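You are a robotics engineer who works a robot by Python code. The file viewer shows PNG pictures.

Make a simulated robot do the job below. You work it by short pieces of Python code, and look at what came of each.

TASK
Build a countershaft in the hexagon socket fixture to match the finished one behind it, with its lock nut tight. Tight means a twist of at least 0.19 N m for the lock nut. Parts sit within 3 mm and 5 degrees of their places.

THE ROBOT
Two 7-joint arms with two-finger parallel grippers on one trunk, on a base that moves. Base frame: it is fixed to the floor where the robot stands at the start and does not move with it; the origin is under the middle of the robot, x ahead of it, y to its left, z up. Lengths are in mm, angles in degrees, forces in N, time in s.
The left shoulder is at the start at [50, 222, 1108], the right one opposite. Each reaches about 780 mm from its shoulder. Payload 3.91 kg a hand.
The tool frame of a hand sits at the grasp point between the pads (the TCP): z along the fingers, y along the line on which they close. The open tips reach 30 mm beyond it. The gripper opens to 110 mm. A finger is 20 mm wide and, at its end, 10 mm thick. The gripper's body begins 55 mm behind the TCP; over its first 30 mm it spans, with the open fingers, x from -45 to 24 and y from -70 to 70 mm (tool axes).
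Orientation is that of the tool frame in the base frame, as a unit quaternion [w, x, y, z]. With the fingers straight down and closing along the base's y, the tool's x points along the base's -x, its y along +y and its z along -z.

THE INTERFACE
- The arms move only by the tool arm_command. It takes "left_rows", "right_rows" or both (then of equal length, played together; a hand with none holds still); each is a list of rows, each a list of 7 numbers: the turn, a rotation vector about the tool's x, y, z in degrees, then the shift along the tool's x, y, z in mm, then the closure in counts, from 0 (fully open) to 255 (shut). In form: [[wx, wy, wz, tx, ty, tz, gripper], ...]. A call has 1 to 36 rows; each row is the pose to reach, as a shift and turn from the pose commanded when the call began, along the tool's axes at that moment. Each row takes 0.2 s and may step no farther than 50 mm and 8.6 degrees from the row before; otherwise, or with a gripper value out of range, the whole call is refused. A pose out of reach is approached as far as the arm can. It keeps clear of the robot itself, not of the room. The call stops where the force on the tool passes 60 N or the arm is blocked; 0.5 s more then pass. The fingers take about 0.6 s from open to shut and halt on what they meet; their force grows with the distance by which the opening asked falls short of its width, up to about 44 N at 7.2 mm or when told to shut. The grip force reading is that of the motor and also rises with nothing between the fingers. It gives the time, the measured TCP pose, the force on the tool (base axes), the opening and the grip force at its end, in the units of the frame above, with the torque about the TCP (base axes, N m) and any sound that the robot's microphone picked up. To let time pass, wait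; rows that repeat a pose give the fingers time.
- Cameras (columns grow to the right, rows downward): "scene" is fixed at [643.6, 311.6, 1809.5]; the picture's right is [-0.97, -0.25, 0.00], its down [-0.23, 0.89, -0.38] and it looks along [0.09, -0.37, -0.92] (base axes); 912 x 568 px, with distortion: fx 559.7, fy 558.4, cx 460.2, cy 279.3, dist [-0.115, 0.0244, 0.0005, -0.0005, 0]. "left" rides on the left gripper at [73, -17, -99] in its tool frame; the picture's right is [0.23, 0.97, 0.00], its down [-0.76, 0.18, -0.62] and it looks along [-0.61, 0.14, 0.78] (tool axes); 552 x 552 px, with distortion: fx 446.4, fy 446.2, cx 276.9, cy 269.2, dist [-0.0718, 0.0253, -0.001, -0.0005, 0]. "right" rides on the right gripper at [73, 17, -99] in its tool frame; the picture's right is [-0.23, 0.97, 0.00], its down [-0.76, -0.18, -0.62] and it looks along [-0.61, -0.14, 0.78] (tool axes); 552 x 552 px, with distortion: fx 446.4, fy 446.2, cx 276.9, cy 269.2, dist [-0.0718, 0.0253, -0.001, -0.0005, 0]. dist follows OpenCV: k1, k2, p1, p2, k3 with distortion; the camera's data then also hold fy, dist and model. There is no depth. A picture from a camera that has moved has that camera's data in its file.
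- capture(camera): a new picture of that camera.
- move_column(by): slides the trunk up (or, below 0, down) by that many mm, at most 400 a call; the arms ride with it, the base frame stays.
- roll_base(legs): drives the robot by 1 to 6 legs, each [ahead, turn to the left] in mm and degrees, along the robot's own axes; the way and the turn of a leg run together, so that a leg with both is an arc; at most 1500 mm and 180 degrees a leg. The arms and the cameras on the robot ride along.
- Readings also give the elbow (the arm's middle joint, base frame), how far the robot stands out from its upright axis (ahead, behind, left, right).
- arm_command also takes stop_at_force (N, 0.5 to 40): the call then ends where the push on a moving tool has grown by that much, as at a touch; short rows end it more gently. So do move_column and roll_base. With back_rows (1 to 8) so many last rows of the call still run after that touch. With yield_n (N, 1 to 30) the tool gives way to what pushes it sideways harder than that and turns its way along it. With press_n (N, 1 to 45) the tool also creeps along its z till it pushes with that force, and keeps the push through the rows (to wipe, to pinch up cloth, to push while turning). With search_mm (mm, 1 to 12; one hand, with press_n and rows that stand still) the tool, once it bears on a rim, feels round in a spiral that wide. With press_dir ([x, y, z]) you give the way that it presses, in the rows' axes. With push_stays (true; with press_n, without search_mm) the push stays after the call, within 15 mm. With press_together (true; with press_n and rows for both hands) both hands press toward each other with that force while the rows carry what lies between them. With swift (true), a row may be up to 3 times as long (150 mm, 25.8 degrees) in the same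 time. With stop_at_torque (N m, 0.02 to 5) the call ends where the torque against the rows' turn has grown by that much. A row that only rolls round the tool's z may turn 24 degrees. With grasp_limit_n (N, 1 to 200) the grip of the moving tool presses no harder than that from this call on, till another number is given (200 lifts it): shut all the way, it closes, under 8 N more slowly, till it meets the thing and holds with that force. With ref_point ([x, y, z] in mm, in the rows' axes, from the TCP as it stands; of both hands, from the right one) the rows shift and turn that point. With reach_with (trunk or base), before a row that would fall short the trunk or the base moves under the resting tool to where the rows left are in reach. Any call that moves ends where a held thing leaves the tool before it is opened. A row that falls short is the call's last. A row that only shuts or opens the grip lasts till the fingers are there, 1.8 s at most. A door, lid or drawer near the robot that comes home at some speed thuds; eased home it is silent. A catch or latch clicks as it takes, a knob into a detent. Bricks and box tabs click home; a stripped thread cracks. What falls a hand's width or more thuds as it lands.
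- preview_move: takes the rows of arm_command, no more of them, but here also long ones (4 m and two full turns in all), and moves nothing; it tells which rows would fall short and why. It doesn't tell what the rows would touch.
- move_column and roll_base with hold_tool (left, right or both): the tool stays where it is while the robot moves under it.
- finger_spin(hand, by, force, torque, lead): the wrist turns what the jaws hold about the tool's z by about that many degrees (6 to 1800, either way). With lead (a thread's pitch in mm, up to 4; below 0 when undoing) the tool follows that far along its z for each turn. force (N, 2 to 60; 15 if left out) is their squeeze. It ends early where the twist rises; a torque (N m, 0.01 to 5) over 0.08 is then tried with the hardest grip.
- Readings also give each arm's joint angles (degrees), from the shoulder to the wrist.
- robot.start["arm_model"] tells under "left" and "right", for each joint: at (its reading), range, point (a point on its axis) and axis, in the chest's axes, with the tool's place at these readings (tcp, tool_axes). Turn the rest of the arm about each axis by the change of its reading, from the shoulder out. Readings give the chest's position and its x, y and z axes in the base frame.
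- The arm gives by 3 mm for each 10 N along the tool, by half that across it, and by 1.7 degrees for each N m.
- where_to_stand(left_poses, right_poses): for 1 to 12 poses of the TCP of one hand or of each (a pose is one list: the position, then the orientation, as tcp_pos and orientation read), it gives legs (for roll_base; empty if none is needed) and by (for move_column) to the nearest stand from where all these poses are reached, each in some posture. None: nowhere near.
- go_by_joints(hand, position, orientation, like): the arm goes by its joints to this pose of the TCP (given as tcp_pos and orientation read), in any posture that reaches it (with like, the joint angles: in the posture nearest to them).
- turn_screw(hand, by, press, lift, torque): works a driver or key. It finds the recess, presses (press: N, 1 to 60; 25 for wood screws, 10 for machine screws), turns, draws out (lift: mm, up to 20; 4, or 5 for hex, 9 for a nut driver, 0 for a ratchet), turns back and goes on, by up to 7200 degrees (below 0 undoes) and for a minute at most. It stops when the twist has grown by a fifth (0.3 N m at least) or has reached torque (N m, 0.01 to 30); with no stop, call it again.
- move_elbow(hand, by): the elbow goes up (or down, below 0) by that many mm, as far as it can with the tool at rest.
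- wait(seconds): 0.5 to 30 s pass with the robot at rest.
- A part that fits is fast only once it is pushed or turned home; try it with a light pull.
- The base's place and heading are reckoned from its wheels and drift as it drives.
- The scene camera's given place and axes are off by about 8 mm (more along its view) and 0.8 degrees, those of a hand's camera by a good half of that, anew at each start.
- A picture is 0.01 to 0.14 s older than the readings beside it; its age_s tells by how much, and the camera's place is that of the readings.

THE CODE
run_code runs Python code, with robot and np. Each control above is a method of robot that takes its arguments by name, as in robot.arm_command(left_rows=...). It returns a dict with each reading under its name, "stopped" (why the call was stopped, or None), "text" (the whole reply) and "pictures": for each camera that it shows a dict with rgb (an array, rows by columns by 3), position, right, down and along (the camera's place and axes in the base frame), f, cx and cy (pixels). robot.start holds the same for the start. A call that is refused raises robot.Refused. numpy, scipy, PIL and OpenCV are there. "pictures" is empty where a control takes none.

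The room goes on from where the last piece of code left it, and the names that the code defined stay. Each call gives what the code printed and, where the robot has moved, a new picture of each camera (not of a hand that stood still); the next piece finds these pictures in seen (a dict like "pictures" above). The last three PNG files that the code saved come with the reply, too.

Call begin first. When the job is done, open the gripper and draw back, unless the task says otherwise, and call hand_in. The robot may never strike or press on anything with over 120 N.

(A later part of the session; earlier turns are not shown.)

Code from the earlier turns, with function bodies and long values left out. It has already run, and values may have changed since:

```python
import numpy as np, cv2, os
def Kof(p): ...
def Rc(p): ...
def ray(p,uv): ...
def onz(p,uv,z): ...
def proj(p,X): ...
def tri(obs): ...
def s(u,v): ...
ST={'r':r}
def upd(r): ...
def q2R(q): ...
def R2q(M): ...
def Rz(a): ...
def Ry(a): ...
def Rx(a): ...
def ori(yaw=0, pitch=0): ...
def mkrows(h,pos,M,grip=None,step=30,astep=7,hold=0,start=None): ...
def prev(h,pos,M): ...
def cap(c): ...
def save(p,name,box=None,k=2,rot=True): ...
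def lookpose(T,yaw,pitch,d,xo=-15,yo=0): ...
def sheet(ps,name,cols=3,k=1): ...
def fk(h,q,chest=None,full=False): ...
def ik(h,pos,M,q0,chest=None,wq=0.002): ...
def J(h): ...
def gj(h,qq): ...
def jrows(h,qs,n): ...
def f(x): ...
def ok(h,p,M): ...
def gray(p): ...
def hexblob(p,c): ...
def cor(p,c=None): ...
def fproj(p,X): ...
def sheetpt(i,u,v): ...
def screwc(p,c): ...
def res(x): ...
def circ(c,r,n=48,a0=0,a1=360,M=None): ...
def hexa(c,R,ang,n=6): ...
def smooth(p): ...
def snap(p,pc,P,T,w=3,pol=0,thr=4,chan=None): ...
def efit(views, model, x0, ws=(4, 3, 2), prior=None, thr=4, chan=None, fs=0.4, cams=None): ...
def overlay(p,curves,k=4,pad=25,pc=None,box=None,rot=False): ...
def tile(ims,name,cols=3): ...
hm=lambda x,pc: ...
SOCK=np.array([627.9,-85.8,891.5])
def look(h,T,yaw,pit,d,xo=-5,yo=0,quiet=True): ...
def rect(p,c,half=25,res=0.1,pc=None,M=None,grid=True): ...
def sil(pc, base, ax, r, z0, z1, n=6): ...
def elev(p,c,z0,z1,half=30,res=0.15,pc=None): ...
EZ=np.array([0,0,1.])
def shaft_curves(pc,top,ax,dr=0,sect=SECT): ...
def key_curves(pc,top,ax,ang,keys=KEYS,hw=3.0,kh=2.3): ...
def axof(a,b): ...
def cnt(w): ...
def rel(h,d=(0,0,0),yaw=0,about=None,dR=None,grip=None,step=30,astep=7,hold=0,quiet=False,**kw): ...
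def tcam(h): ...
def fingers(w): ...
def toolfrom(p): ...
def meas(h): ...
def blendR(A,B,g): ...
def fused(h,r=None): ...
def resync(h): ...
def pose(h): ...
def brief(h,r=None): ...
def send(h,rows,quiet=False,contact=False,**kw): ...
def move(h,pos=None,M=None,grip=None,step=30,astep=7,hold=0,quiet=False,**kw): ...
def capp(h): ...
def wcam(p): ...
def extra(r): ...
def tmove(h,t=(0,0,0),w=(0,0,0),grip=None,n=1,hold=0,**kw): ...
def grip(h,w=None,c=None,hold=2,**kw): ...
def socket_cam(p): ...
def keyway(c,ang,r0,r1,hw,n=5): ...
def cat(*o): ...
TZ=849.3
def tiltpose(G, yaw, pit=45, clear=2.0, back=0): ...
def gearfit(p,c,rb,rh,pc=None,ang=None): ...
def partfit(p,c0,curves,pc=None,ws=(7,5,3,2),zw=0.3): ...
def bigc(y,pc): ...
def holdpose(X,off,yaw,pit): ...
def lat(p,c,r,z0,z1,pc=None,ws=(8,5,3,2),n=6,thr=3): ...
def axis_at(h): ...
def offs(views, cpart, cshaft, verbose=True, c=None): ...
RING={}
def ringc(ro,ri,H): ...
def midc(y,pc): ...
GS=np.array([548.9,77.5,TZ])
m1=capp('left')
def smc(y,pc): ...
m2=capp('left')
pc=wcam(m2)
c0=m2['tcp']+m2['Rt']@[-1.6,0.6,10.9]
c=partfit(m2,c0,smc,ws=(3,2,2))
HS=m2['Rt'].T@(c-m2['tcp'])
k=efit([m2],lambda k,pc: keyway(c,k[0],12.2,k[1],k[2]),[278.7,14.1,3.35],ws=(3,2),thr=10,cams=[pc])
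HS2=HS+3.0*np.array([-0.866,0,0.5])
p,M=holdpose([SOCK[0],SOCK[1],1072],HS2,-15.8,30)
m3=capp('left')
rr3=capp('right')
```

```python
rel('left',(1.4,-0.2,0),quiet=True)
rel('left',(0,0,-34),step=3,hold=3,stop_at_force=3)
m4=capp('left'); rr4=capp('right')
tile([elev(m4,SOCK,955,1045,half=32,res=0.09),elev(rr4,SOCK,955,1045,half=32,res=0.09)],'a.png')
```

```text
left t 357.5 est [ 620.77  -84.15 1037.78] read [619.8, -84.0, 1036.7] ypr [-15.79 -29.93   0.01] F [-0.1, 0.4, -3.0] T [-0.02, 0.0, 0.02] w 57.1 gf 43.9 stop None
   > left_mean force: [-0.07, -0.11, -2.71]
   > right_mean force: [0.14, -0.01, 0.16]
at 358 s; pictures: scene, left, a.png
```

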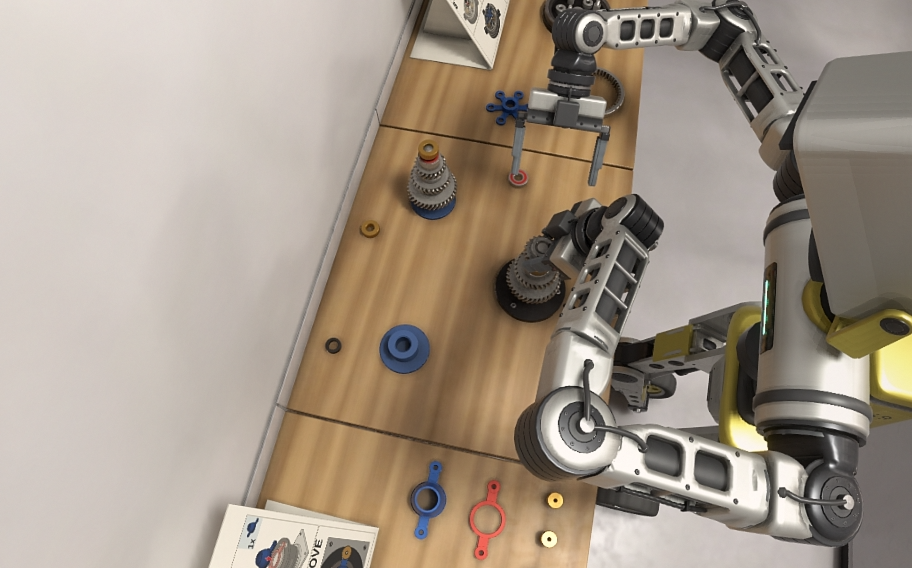

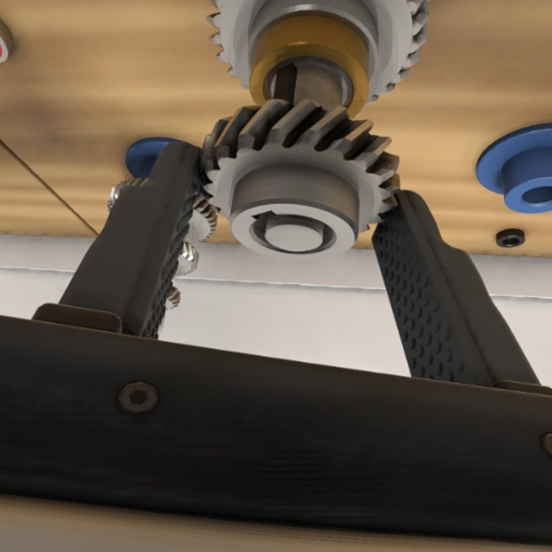

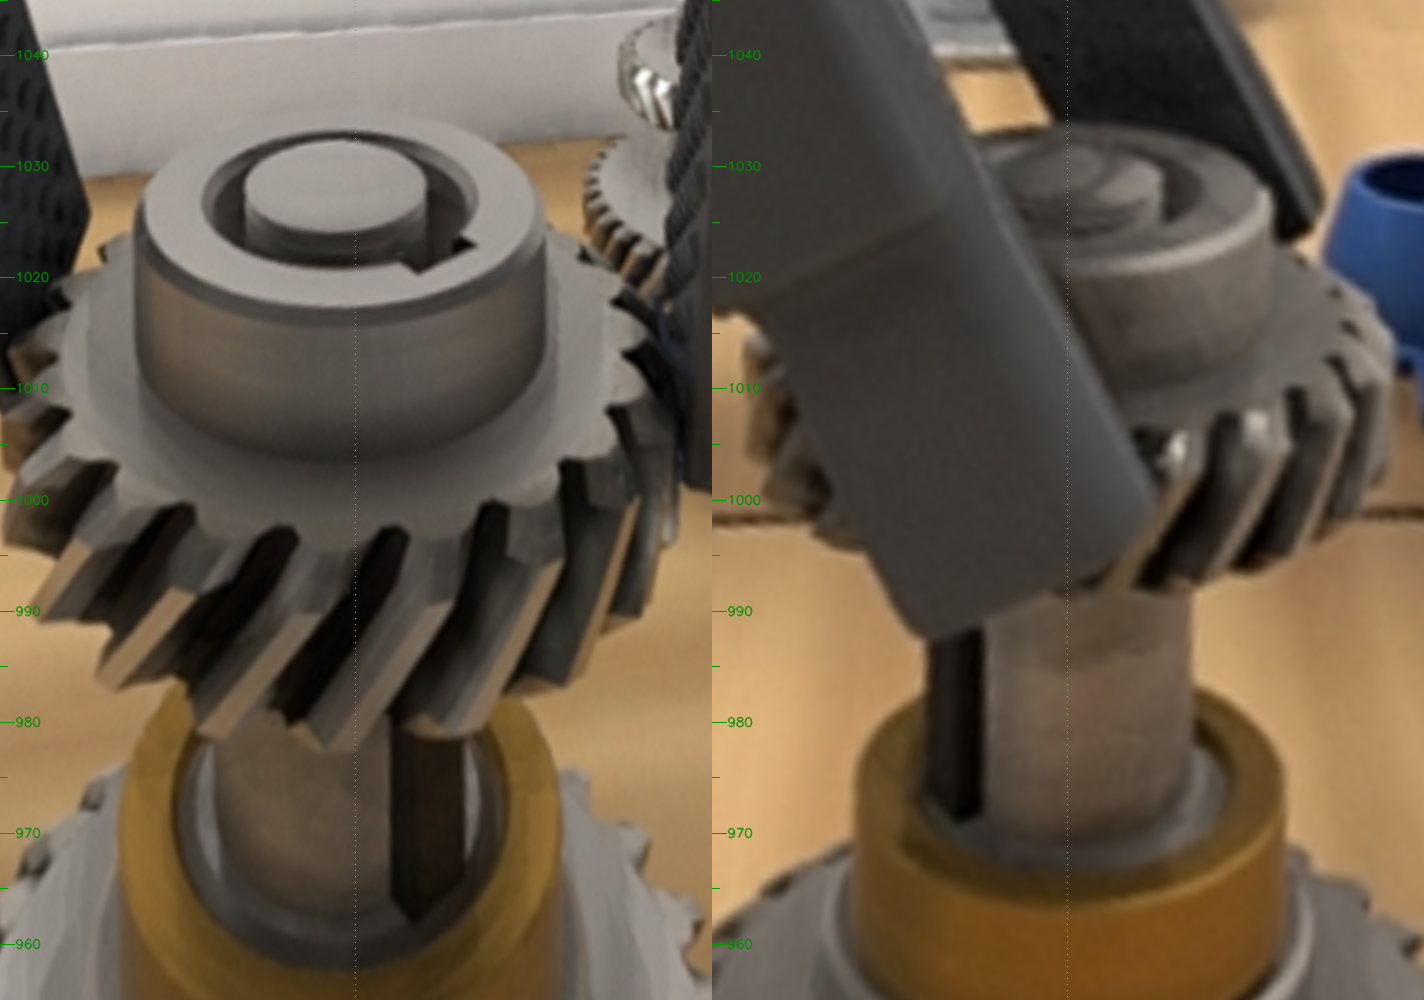

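```python
rel('left',(0.25,0.35,0),quiet=True)
rel('left',(0,0,-15),step=1.5,hold=2,stop_at_force=6,contact=True)
if not ST['r']['stopped']: rel('left',(0,0,-18),step=1.5,hold=1,stop_at_force=8,contact=True)
m5=capp('left'); rr5=capp('right')
tile([elev(m5,SOCK,945,1040,half=32,res=0.09),elev(rr5,SOCK,945,1040,half=32,res=0.09)],'a.png')
```

```text
left t 360.6 est [ 620.77  -83.84 1022.56] read [621.5, -84.3, 1022.1] ypr [-15.77 -29.93   0.02] F [-1.3, -0.1, -2.4] T [0.01, 0.05, -0.02] w 57.1 gf 43.7 stop None
   > left_mean force: [-0.71, 0.16, -1.66]
   > right_mean force: [0.28, -0.03, 0.35]
left t 364.0 est [ 620.8  -84.7 1008.4] read [620.8, -84.7, 1008.4] ypr [-15.84 -29.94   0.07] F [0.3, 0.1, 0.9] T [0.02, -0.04, 0.0] w 57.1 gf 44.2 stop stopped in row 14 (left hand): the force on the tool changed by as much as was asked; the commanded pose now lies on the row's line, as far along as the tool got
   > stopped in row 14 (left hand): the force on the tool changed by as much as was asked; the commanded pose now lies on the row's line, as far along as the tool got
at 364 s; pictures: scene, left, a.png
```

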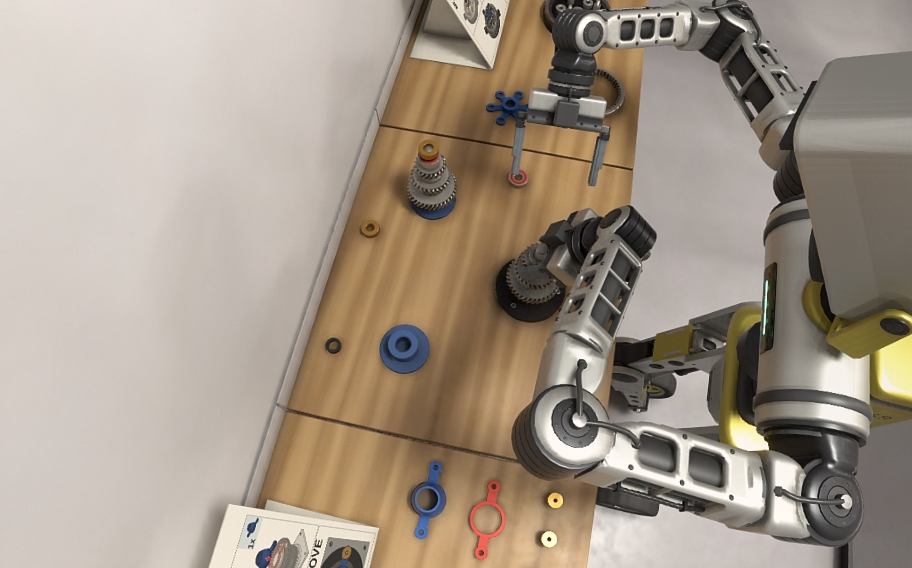

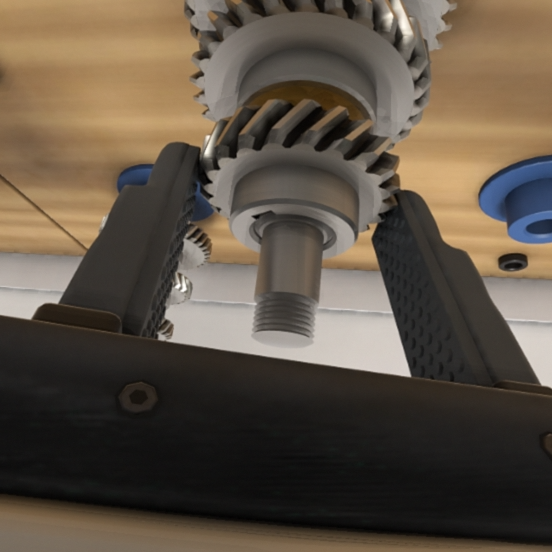

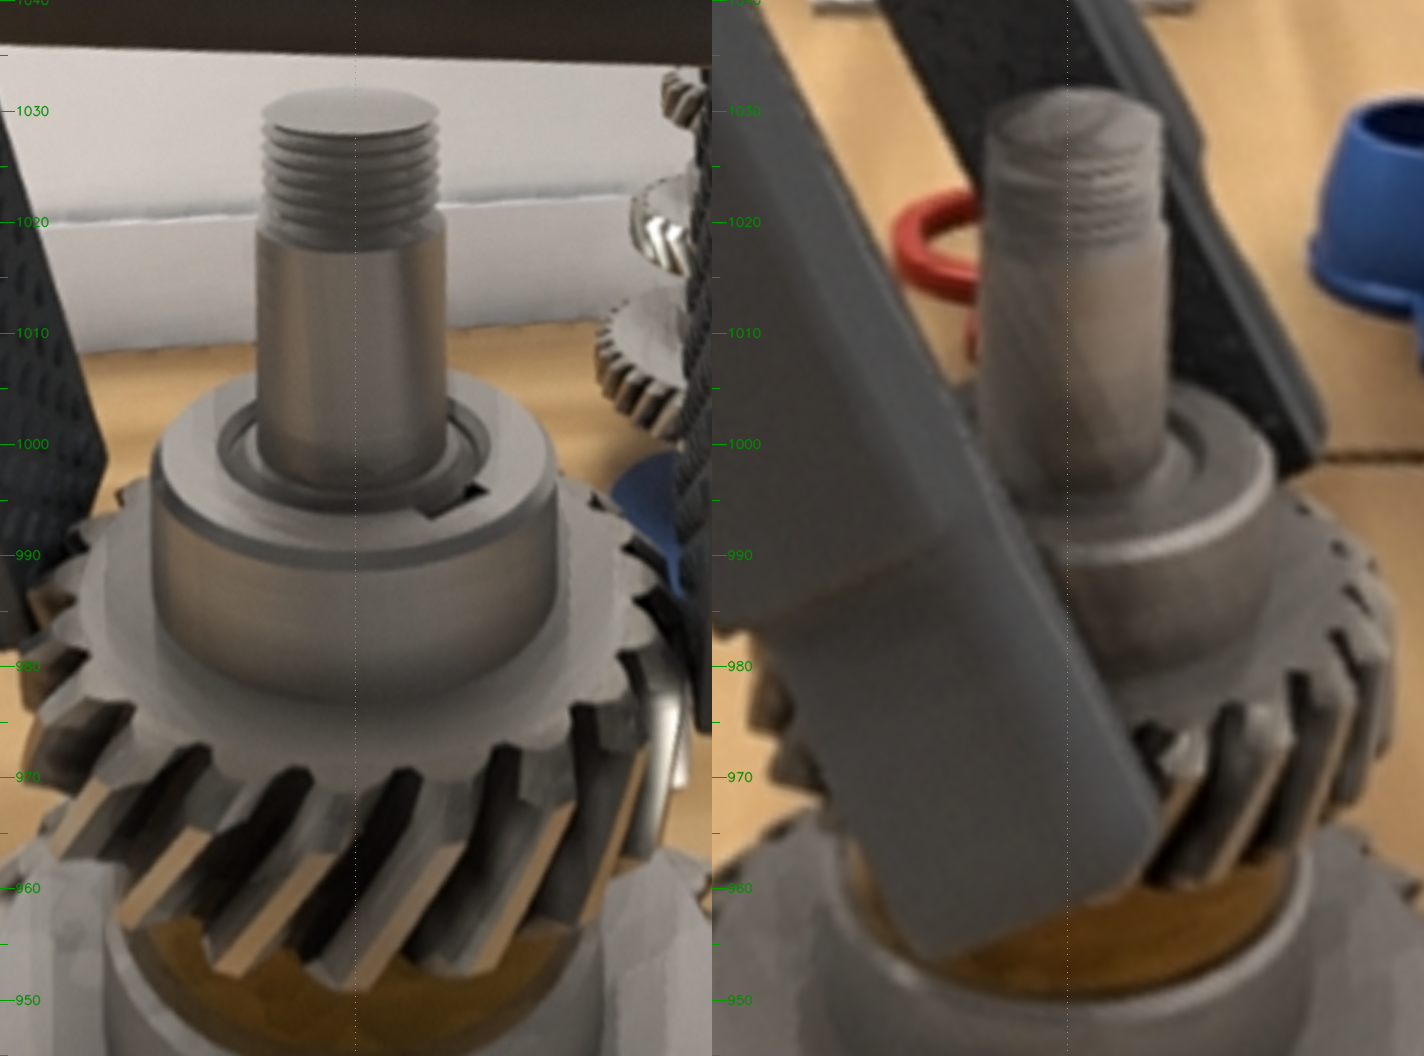

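```python
grip('left',w=84,hold=3)
tmove('left',(0,0,-60),n=5,quiet=True)
p,M=lookpose([SOCK[0],SOCK[1],1015],-40,48,135,xo=-25)
if ok('left',p,M): move('left',p,M,grip=0,quiet=True)
p,M=tiltpose(RING['bear'],60); print(ik('right',p,M,J('right')))
if ok('right',p+[0,0,40],M): move('right',p+[0,0,40],M,grip=cnt(62),hold=2,step=20)
print(J('right'))
k0=capp('right')
def brc(y,pc): return cat(circ(y,16.7),circ(y,11.85),sil(pc,y,EZ,20,-10,-2,6))
c=partfit(k0,RING['bear']+[0,0,12],brc,zw=1); print(c,efit.med)
tile([overlay(k0,[brc(c,wcam(k0))[0]],k=4,pc=wcam(k0))],'a.png')
```

```text
left t 365.1 est [ 620.8  -84.7 1008.4] read [620.8, -84.7, 1008.4] ypr [-15.84 -29.94   0.07] F [0.4, 0.0, -0.5] T [0.02, 0.0, -0.04] w 84.1 gf 0.0 stop None
   > left_mean force: [-0.28, 0.33, -0.2]
   > right_mean force: [-0.05, -0.08, 0.06]
NOT [ 538.  -11. 1087.] left hand would fall short: row 4 (row 4: joint 4 at its end (1 is at the shoulder); short by 7.0 mm and 2.0 degrees; the last pose is in reach with the trunk moved by -50.0 mm; with reach_with the robot looks for a place from which the rows are in reach)
(array([ 42.58,  71.92, -61.75,  89.54, 119.46, -45.83, -67.45]), np.float64(0.00021044464676879906))
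right t 369.4 est [ 694.8  -326.78  919.71] read [695.9, -326.4, 920.2] ypr [ 60.02 -45.03  -0.03] F [-0.4, -0.4, -0.1] T [-0.01, 0.01, -0.02] w 61.6 gf 0.1 stop None
   > left_mean force: [-0.19, 0.15, 0.08]
   > right_mean force: [0.21, -0.14, -0.19]
[ 57.2  75.5 -73.9  92.8 122.9 -46.4 -64.6]
[ 699.2  -315.43  861.51] 0.1215631927771868
at 369 s; pictures: scene, right, left, a.png
```

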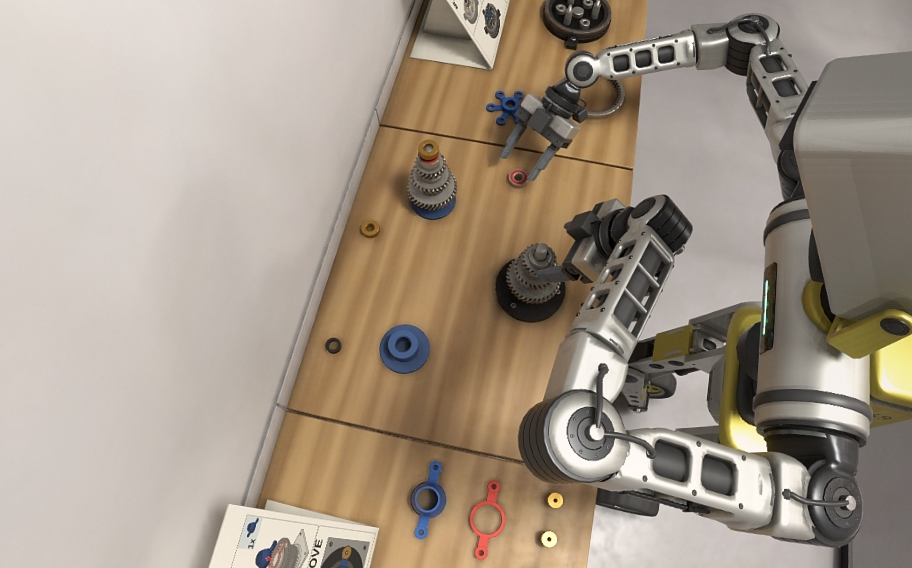

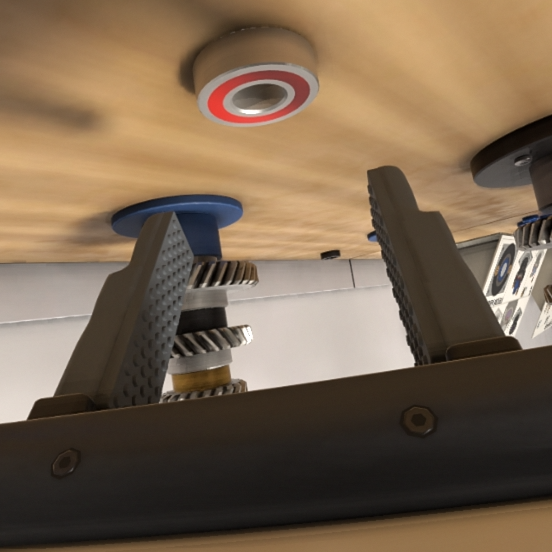

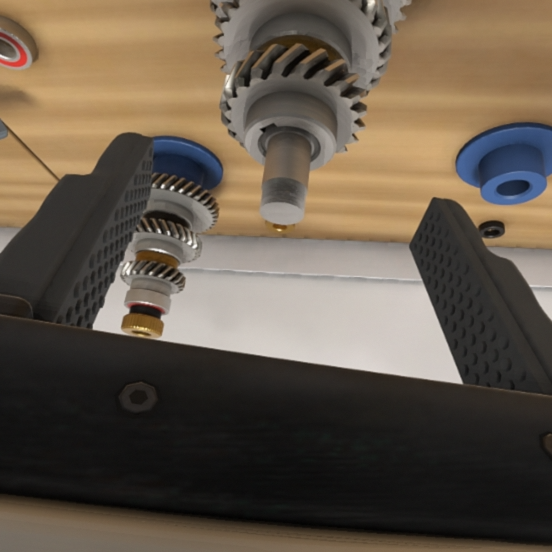

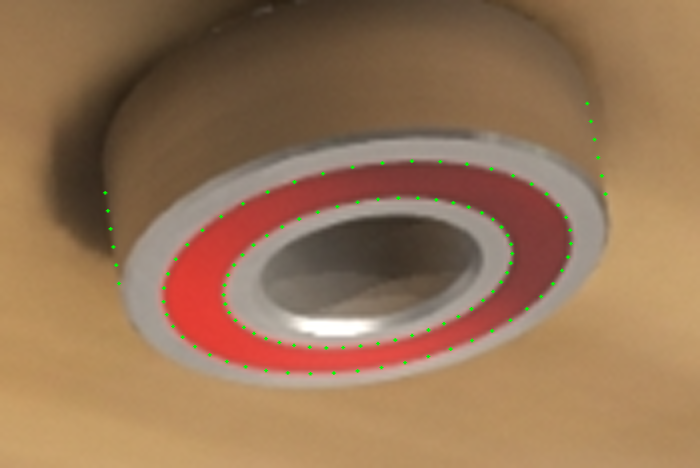

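```python
p,M=lookpose([SOCK[0],SOCK[1],1005],-45,42,120,xo=-25); print(p)
if ok('left',p,M): move('left',p,M,grip=0)
p,M=tiltpose([700.4,-315,TZ],60)
move('right',p+[0,0,6],M,step=10,hold=1,stop_at_force=4,quiet=True)
if not ST['r']['stopped']:
    r=rel('right',(0,0,-12),step=1.0,stop_at_force=2.5)
    rel('right',(0,0,1.2),hold=3)
k1=capp('right')
c=partfit(k1,k1['tcp']+k1['Rt']@[3.2,-0.7,22],brc,zw=0.3,ws=(5,3,2)); print(c,efit.med,k1['Rt'].T@(c-k1['tcp']))
print('corner',k1['tcp']+k1['Rt']@[10,0,30])
tile([overlay(k1,[brc(c,wcam(k1))[0]]+[k1['tcp']+f_@k1['Rt'].T for f_ in fingers(63.6)],k=4,pc=wcam(k1))],'a.png')
```

```text
[ 557.99  -15.89 1077.45]
left t 371.0 est [ 557.51  -15.76 1077.06] read [556.1, -15.4, 1075.9] ypr [-45.08 -42.01   0.08] F [0.1, -0.2, -0.3] T [-0.04, 0.01, 0.01] w 110.1 gf 0.0 stop None
right t 375.5 est [ 694.2 -326.   879.1] read [694.2, -326.0, 879.1] ypr [ 60.08 -45.13  -0.17] F [0.7, 0.3, -0.1] T [0.01, 0.0, 0.02] w 61.6 gf 0.1 stop stopped in row 11 (right hand): the force on the tool changed by as much as was asked; the commanded pose now lies on the row's line, as far along as the tool got
   > stopped in row 11 (right hand): the force on the tool changed by as much as was asked; the commanded pose now lies on the row's line, as far along as the tool got
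right t 376.3 est [ 694.15 -327.25  879.6 ] read [694.1, -328.5, 878.9] ypr [ 60.08 -45.13  -0.17] F [-0.7, -0.1, -0.1] T [0.0, -0.02, -0.01] w 61.6 gf 0.1 stop None
   > left_mean force: [-0.25, 0.13, 0.08]
   > right_mean force: [0.36, -0.02, 0.24]
[ 701.39 -315.08  862.21] 0.15908092696336895 [ 2.33 -0.14 22.31]
corner [ 701.31 -314.98  851.35]
at 376 s; pictures: scene, right, left, a.png
```

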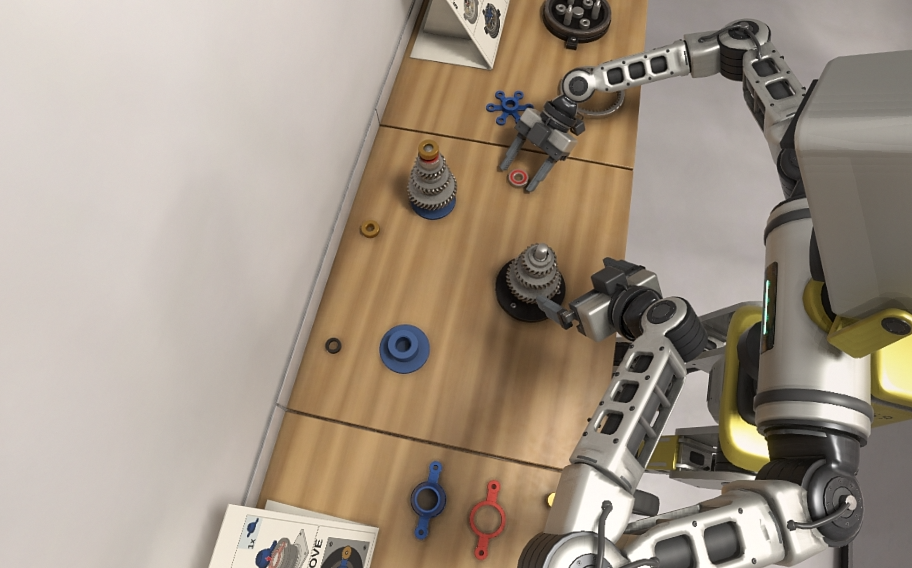

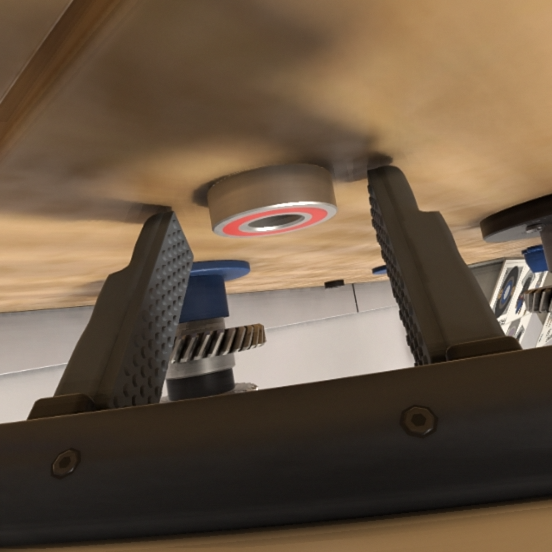

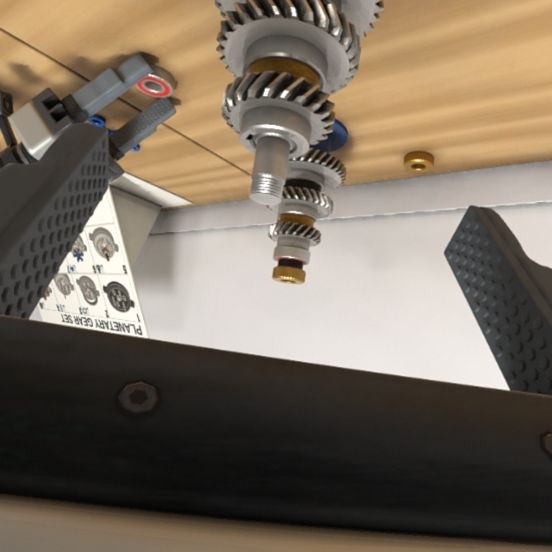

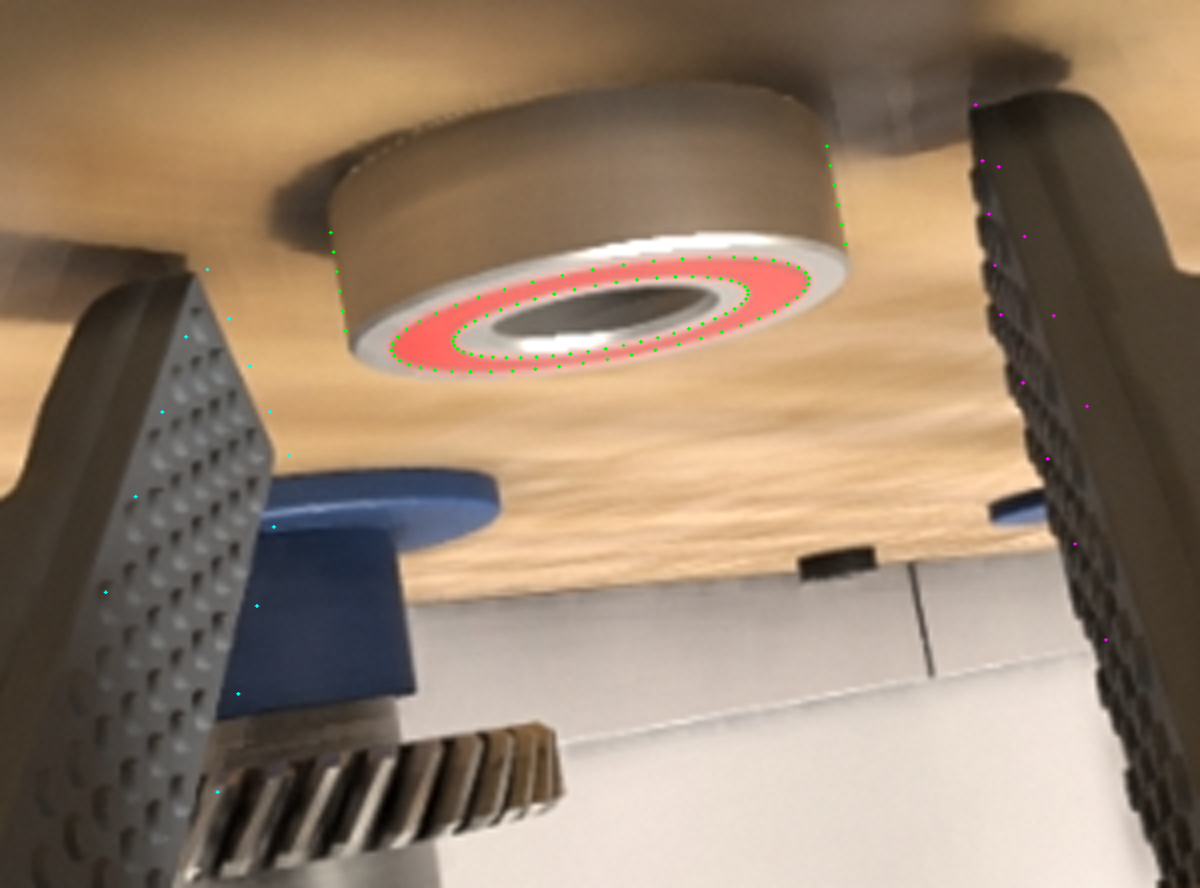

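```python
tmove('right',(0,0.6,0),grip=cnt(48),hold=2,quiet=True)
grip('right',c=255,hold=3,contact=True)
rel('right',(0,0,25),step=6,hold=2)
k2=capp('right')
c=partfit(k2,k2['tcp']+k2['Rt']@[2.4,-0.8,22.3],brc,zw=0.3,ws=(5,3,2)); HR=k2['Rt'].T@(c-k2['tcp']); print(efit.med,HR)
p,M=holdpose([670,-240,1068],HR,80,45)
if ok('right',p,M): move('right',p,M,step=25,quiet=True)
p,M=holdpose([SOCK[0]+0.5,SOCK[1]-1,1049],HR,92,45)
if ok('right',p,M): move('right',p+[0,0,14],M,step=18,quiet=True); move('right',p,M,step=4,hold=3)
k3=capp('right'); l3=capp('left')
tile([elev(k3,SOCK,995,1060,half=25,res=0.065),elev(l3,SOCK,995,1060,half=25,res=0.065)],'a.png')
```

```text
right t 378.5 est [ 693.65 -326.83  879.57] read [693.8, -326.7, 879.5] ypr [ 60.08 -45.13  -0.17] F [0.0, 0.5, 0.0] T [0.05, 0.02, -0.02] w 38.8 gf 44.0 stop None
   > left_mean force: [0.11, -0.01, 0.11]
   > right_mean force: [0.14, 0.08, 0.07]
right t 380.0 est [ 693.89 -326.47  905.07] read [694.6, -325.4, 906.6] ypr [ 60.09 -45.15  -0.15] F [0.0, -0.3, -0.8] T [-0.03, 0.01, 0.03] w 38.8 gf 43.8 stop None
   > left_mean force: [-0.19, -0.07, -0.05]
   > right_mean force: [0.17, -0.19, -0.67]
0.21878363173755053 [ 3.09 -0.74 21.32]
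right t 385.8 est [ 628.07  -99.81 1066.21] read [627.9, -100.2, 1066.0] ypr [ 91.98 -44.98   0.05] F [0.4, -0.3, -0.8] T [0.0, 0.02, 0.0] w 38.8 gf 43.9 stop None
   > left_mean force: [0.01, -0.21, -0.18]
   > right_mean force: [0.05, -0.11, -1.0]
at 386 s; pictures: scene, right, a.png
```

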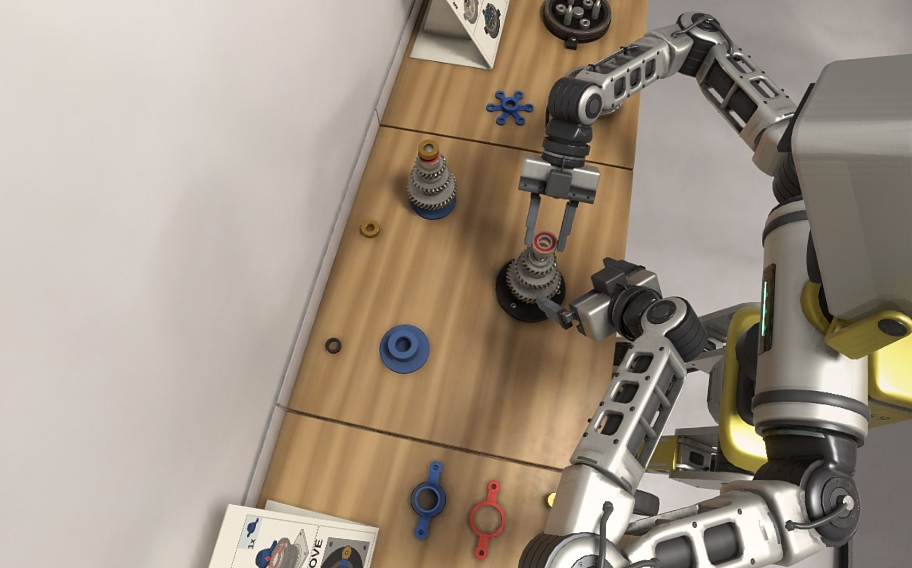

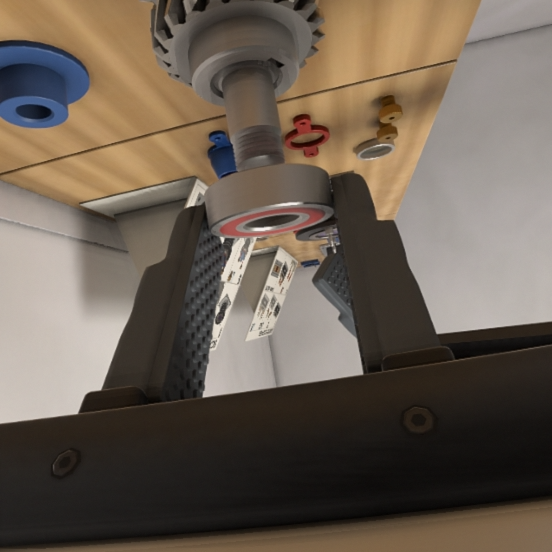

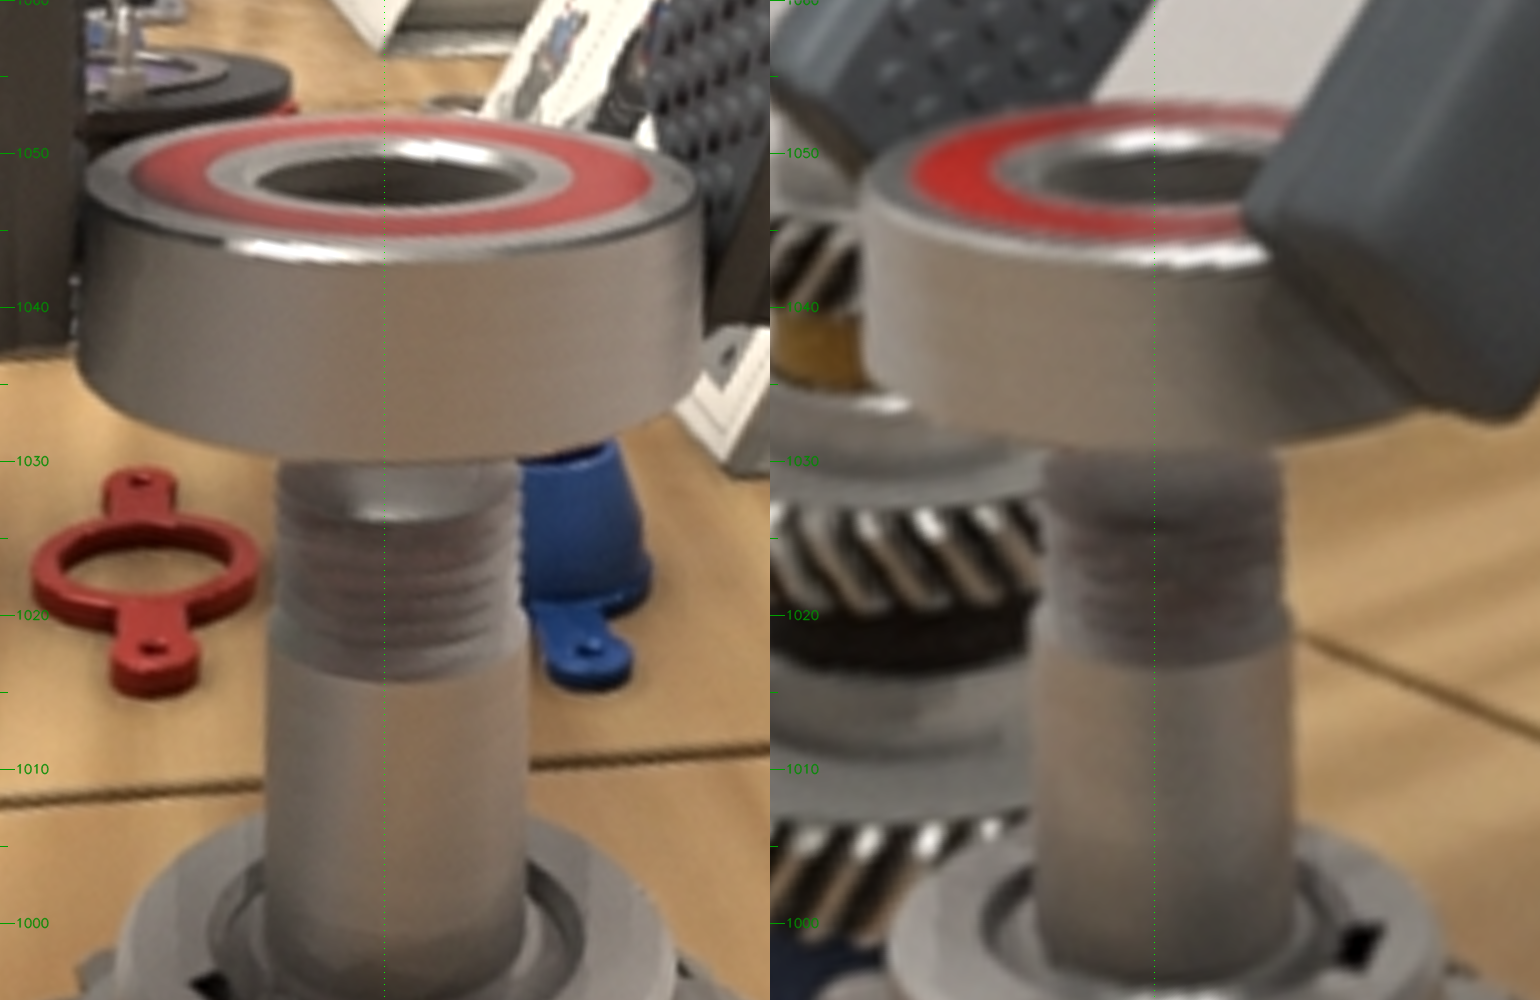

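```python
rel('right',(0.55,0,0),quiet=True)
rel('right',(0,0,-13),step=1.0,hold=3,stop_at_force=4,contact=True)
k4=capp('right'); l4=capp('left')
tile([elev(k4,SOCK,990,1050,half=25,res=0.065),elev(l4,SOCK,990,1050,half=25,res=0.065)],'a.png')
```

```text
right t 389.5 est [ 628.49  -99.89 1053.17] read [628.2, -99.8, 1053.4] ypr [ 91.97 -44.96   0.1 ] F [0.2, 0.7, -0.9] T [0.01, 0.01, 0.0] w 38.8 gf 44.5 stop None
   > left_mean force: [-0.68, 0.07, 0.46]
   > right_mean force: [0.2, 0.13, -0.87]
at 390 s; pictures: scene, right, a.png
```

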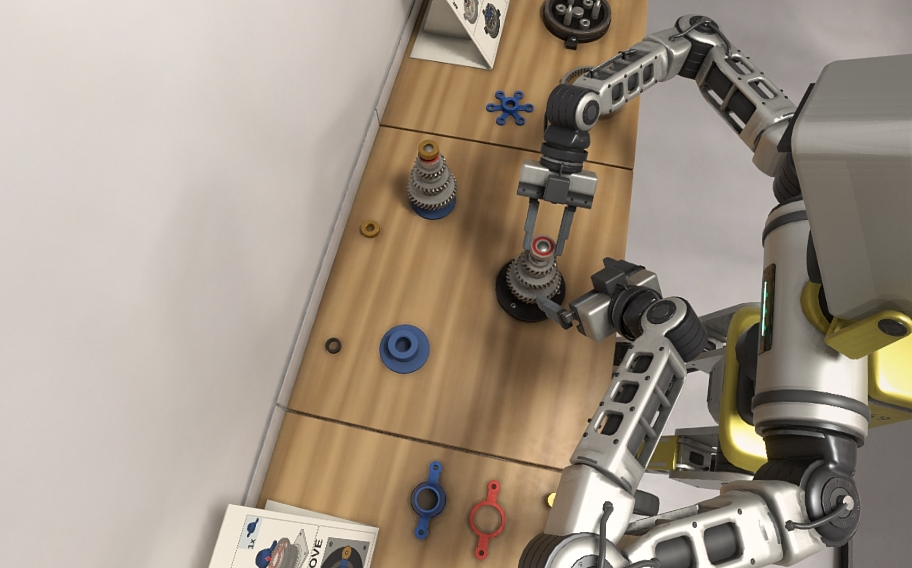

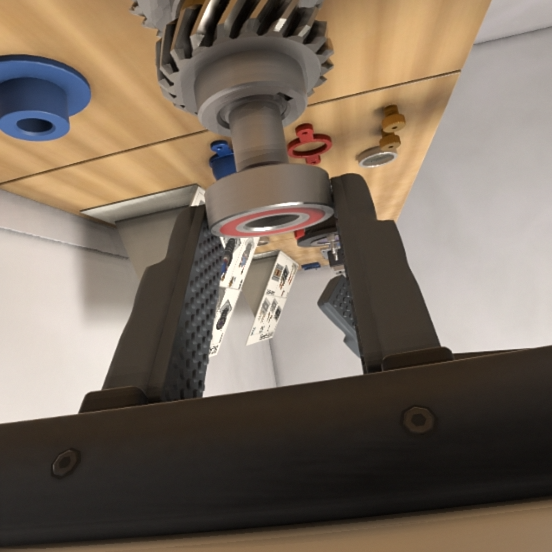

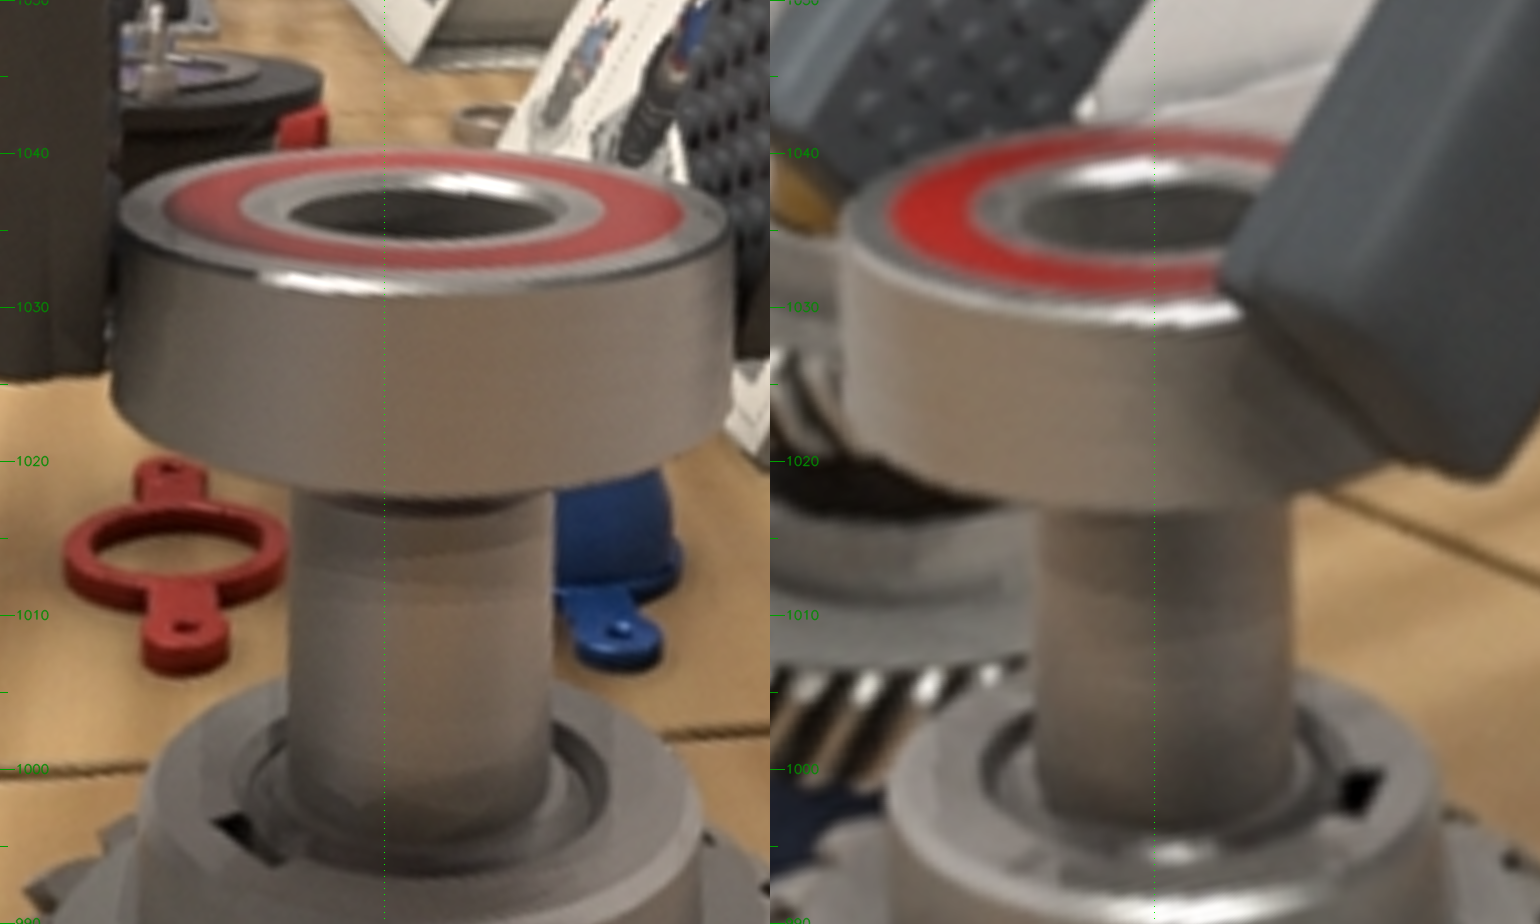

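```python
rel('right',(0,-0.7,0),quiet=True,contact=True)
rel('right',(0,0,-12),step=1.0,hold=2,stop_at_force=6,contact=True)
if not ST['r']['stopped']: rel('right',(0,0,-16),step=1.2,hold=1,stop_at_force=8,contact=True)
k5=capp('right'); l5=capp('left')
tile([elev(k5,SOCK,980,1040,half=25,res=0.065),elev(l5,SOCK,980,1040,half=25,res=0.065)],'a.png')
```

```text
right t 392.9 est [ 628.49 -100.59 1041.17] read [628.8, -100.3, 1041.6] ypr [ 91.97 -44.96   0.1 ] F [0.4, -0.6, -0.7] T [-0.03, 0.0, 0.04] w 38.8 gf 44.2 stop None
   > left_mean force: [0.06, 0.5, -0.12]
   > right_mean force: [0.47, -0.21, -0.92]
right t 396.1 est [ 628.49 -100.59 1025.17] read [628.5, -100.0, 1030.8] ypr [ 91.97 -44.96   0.1 ] F [0.8, -1.2, 6.2] T [0.06, -0.01, 0.03] w 38.8 gf 43.9 stop None
at 396 s; pictures: scene, right, a.png
```

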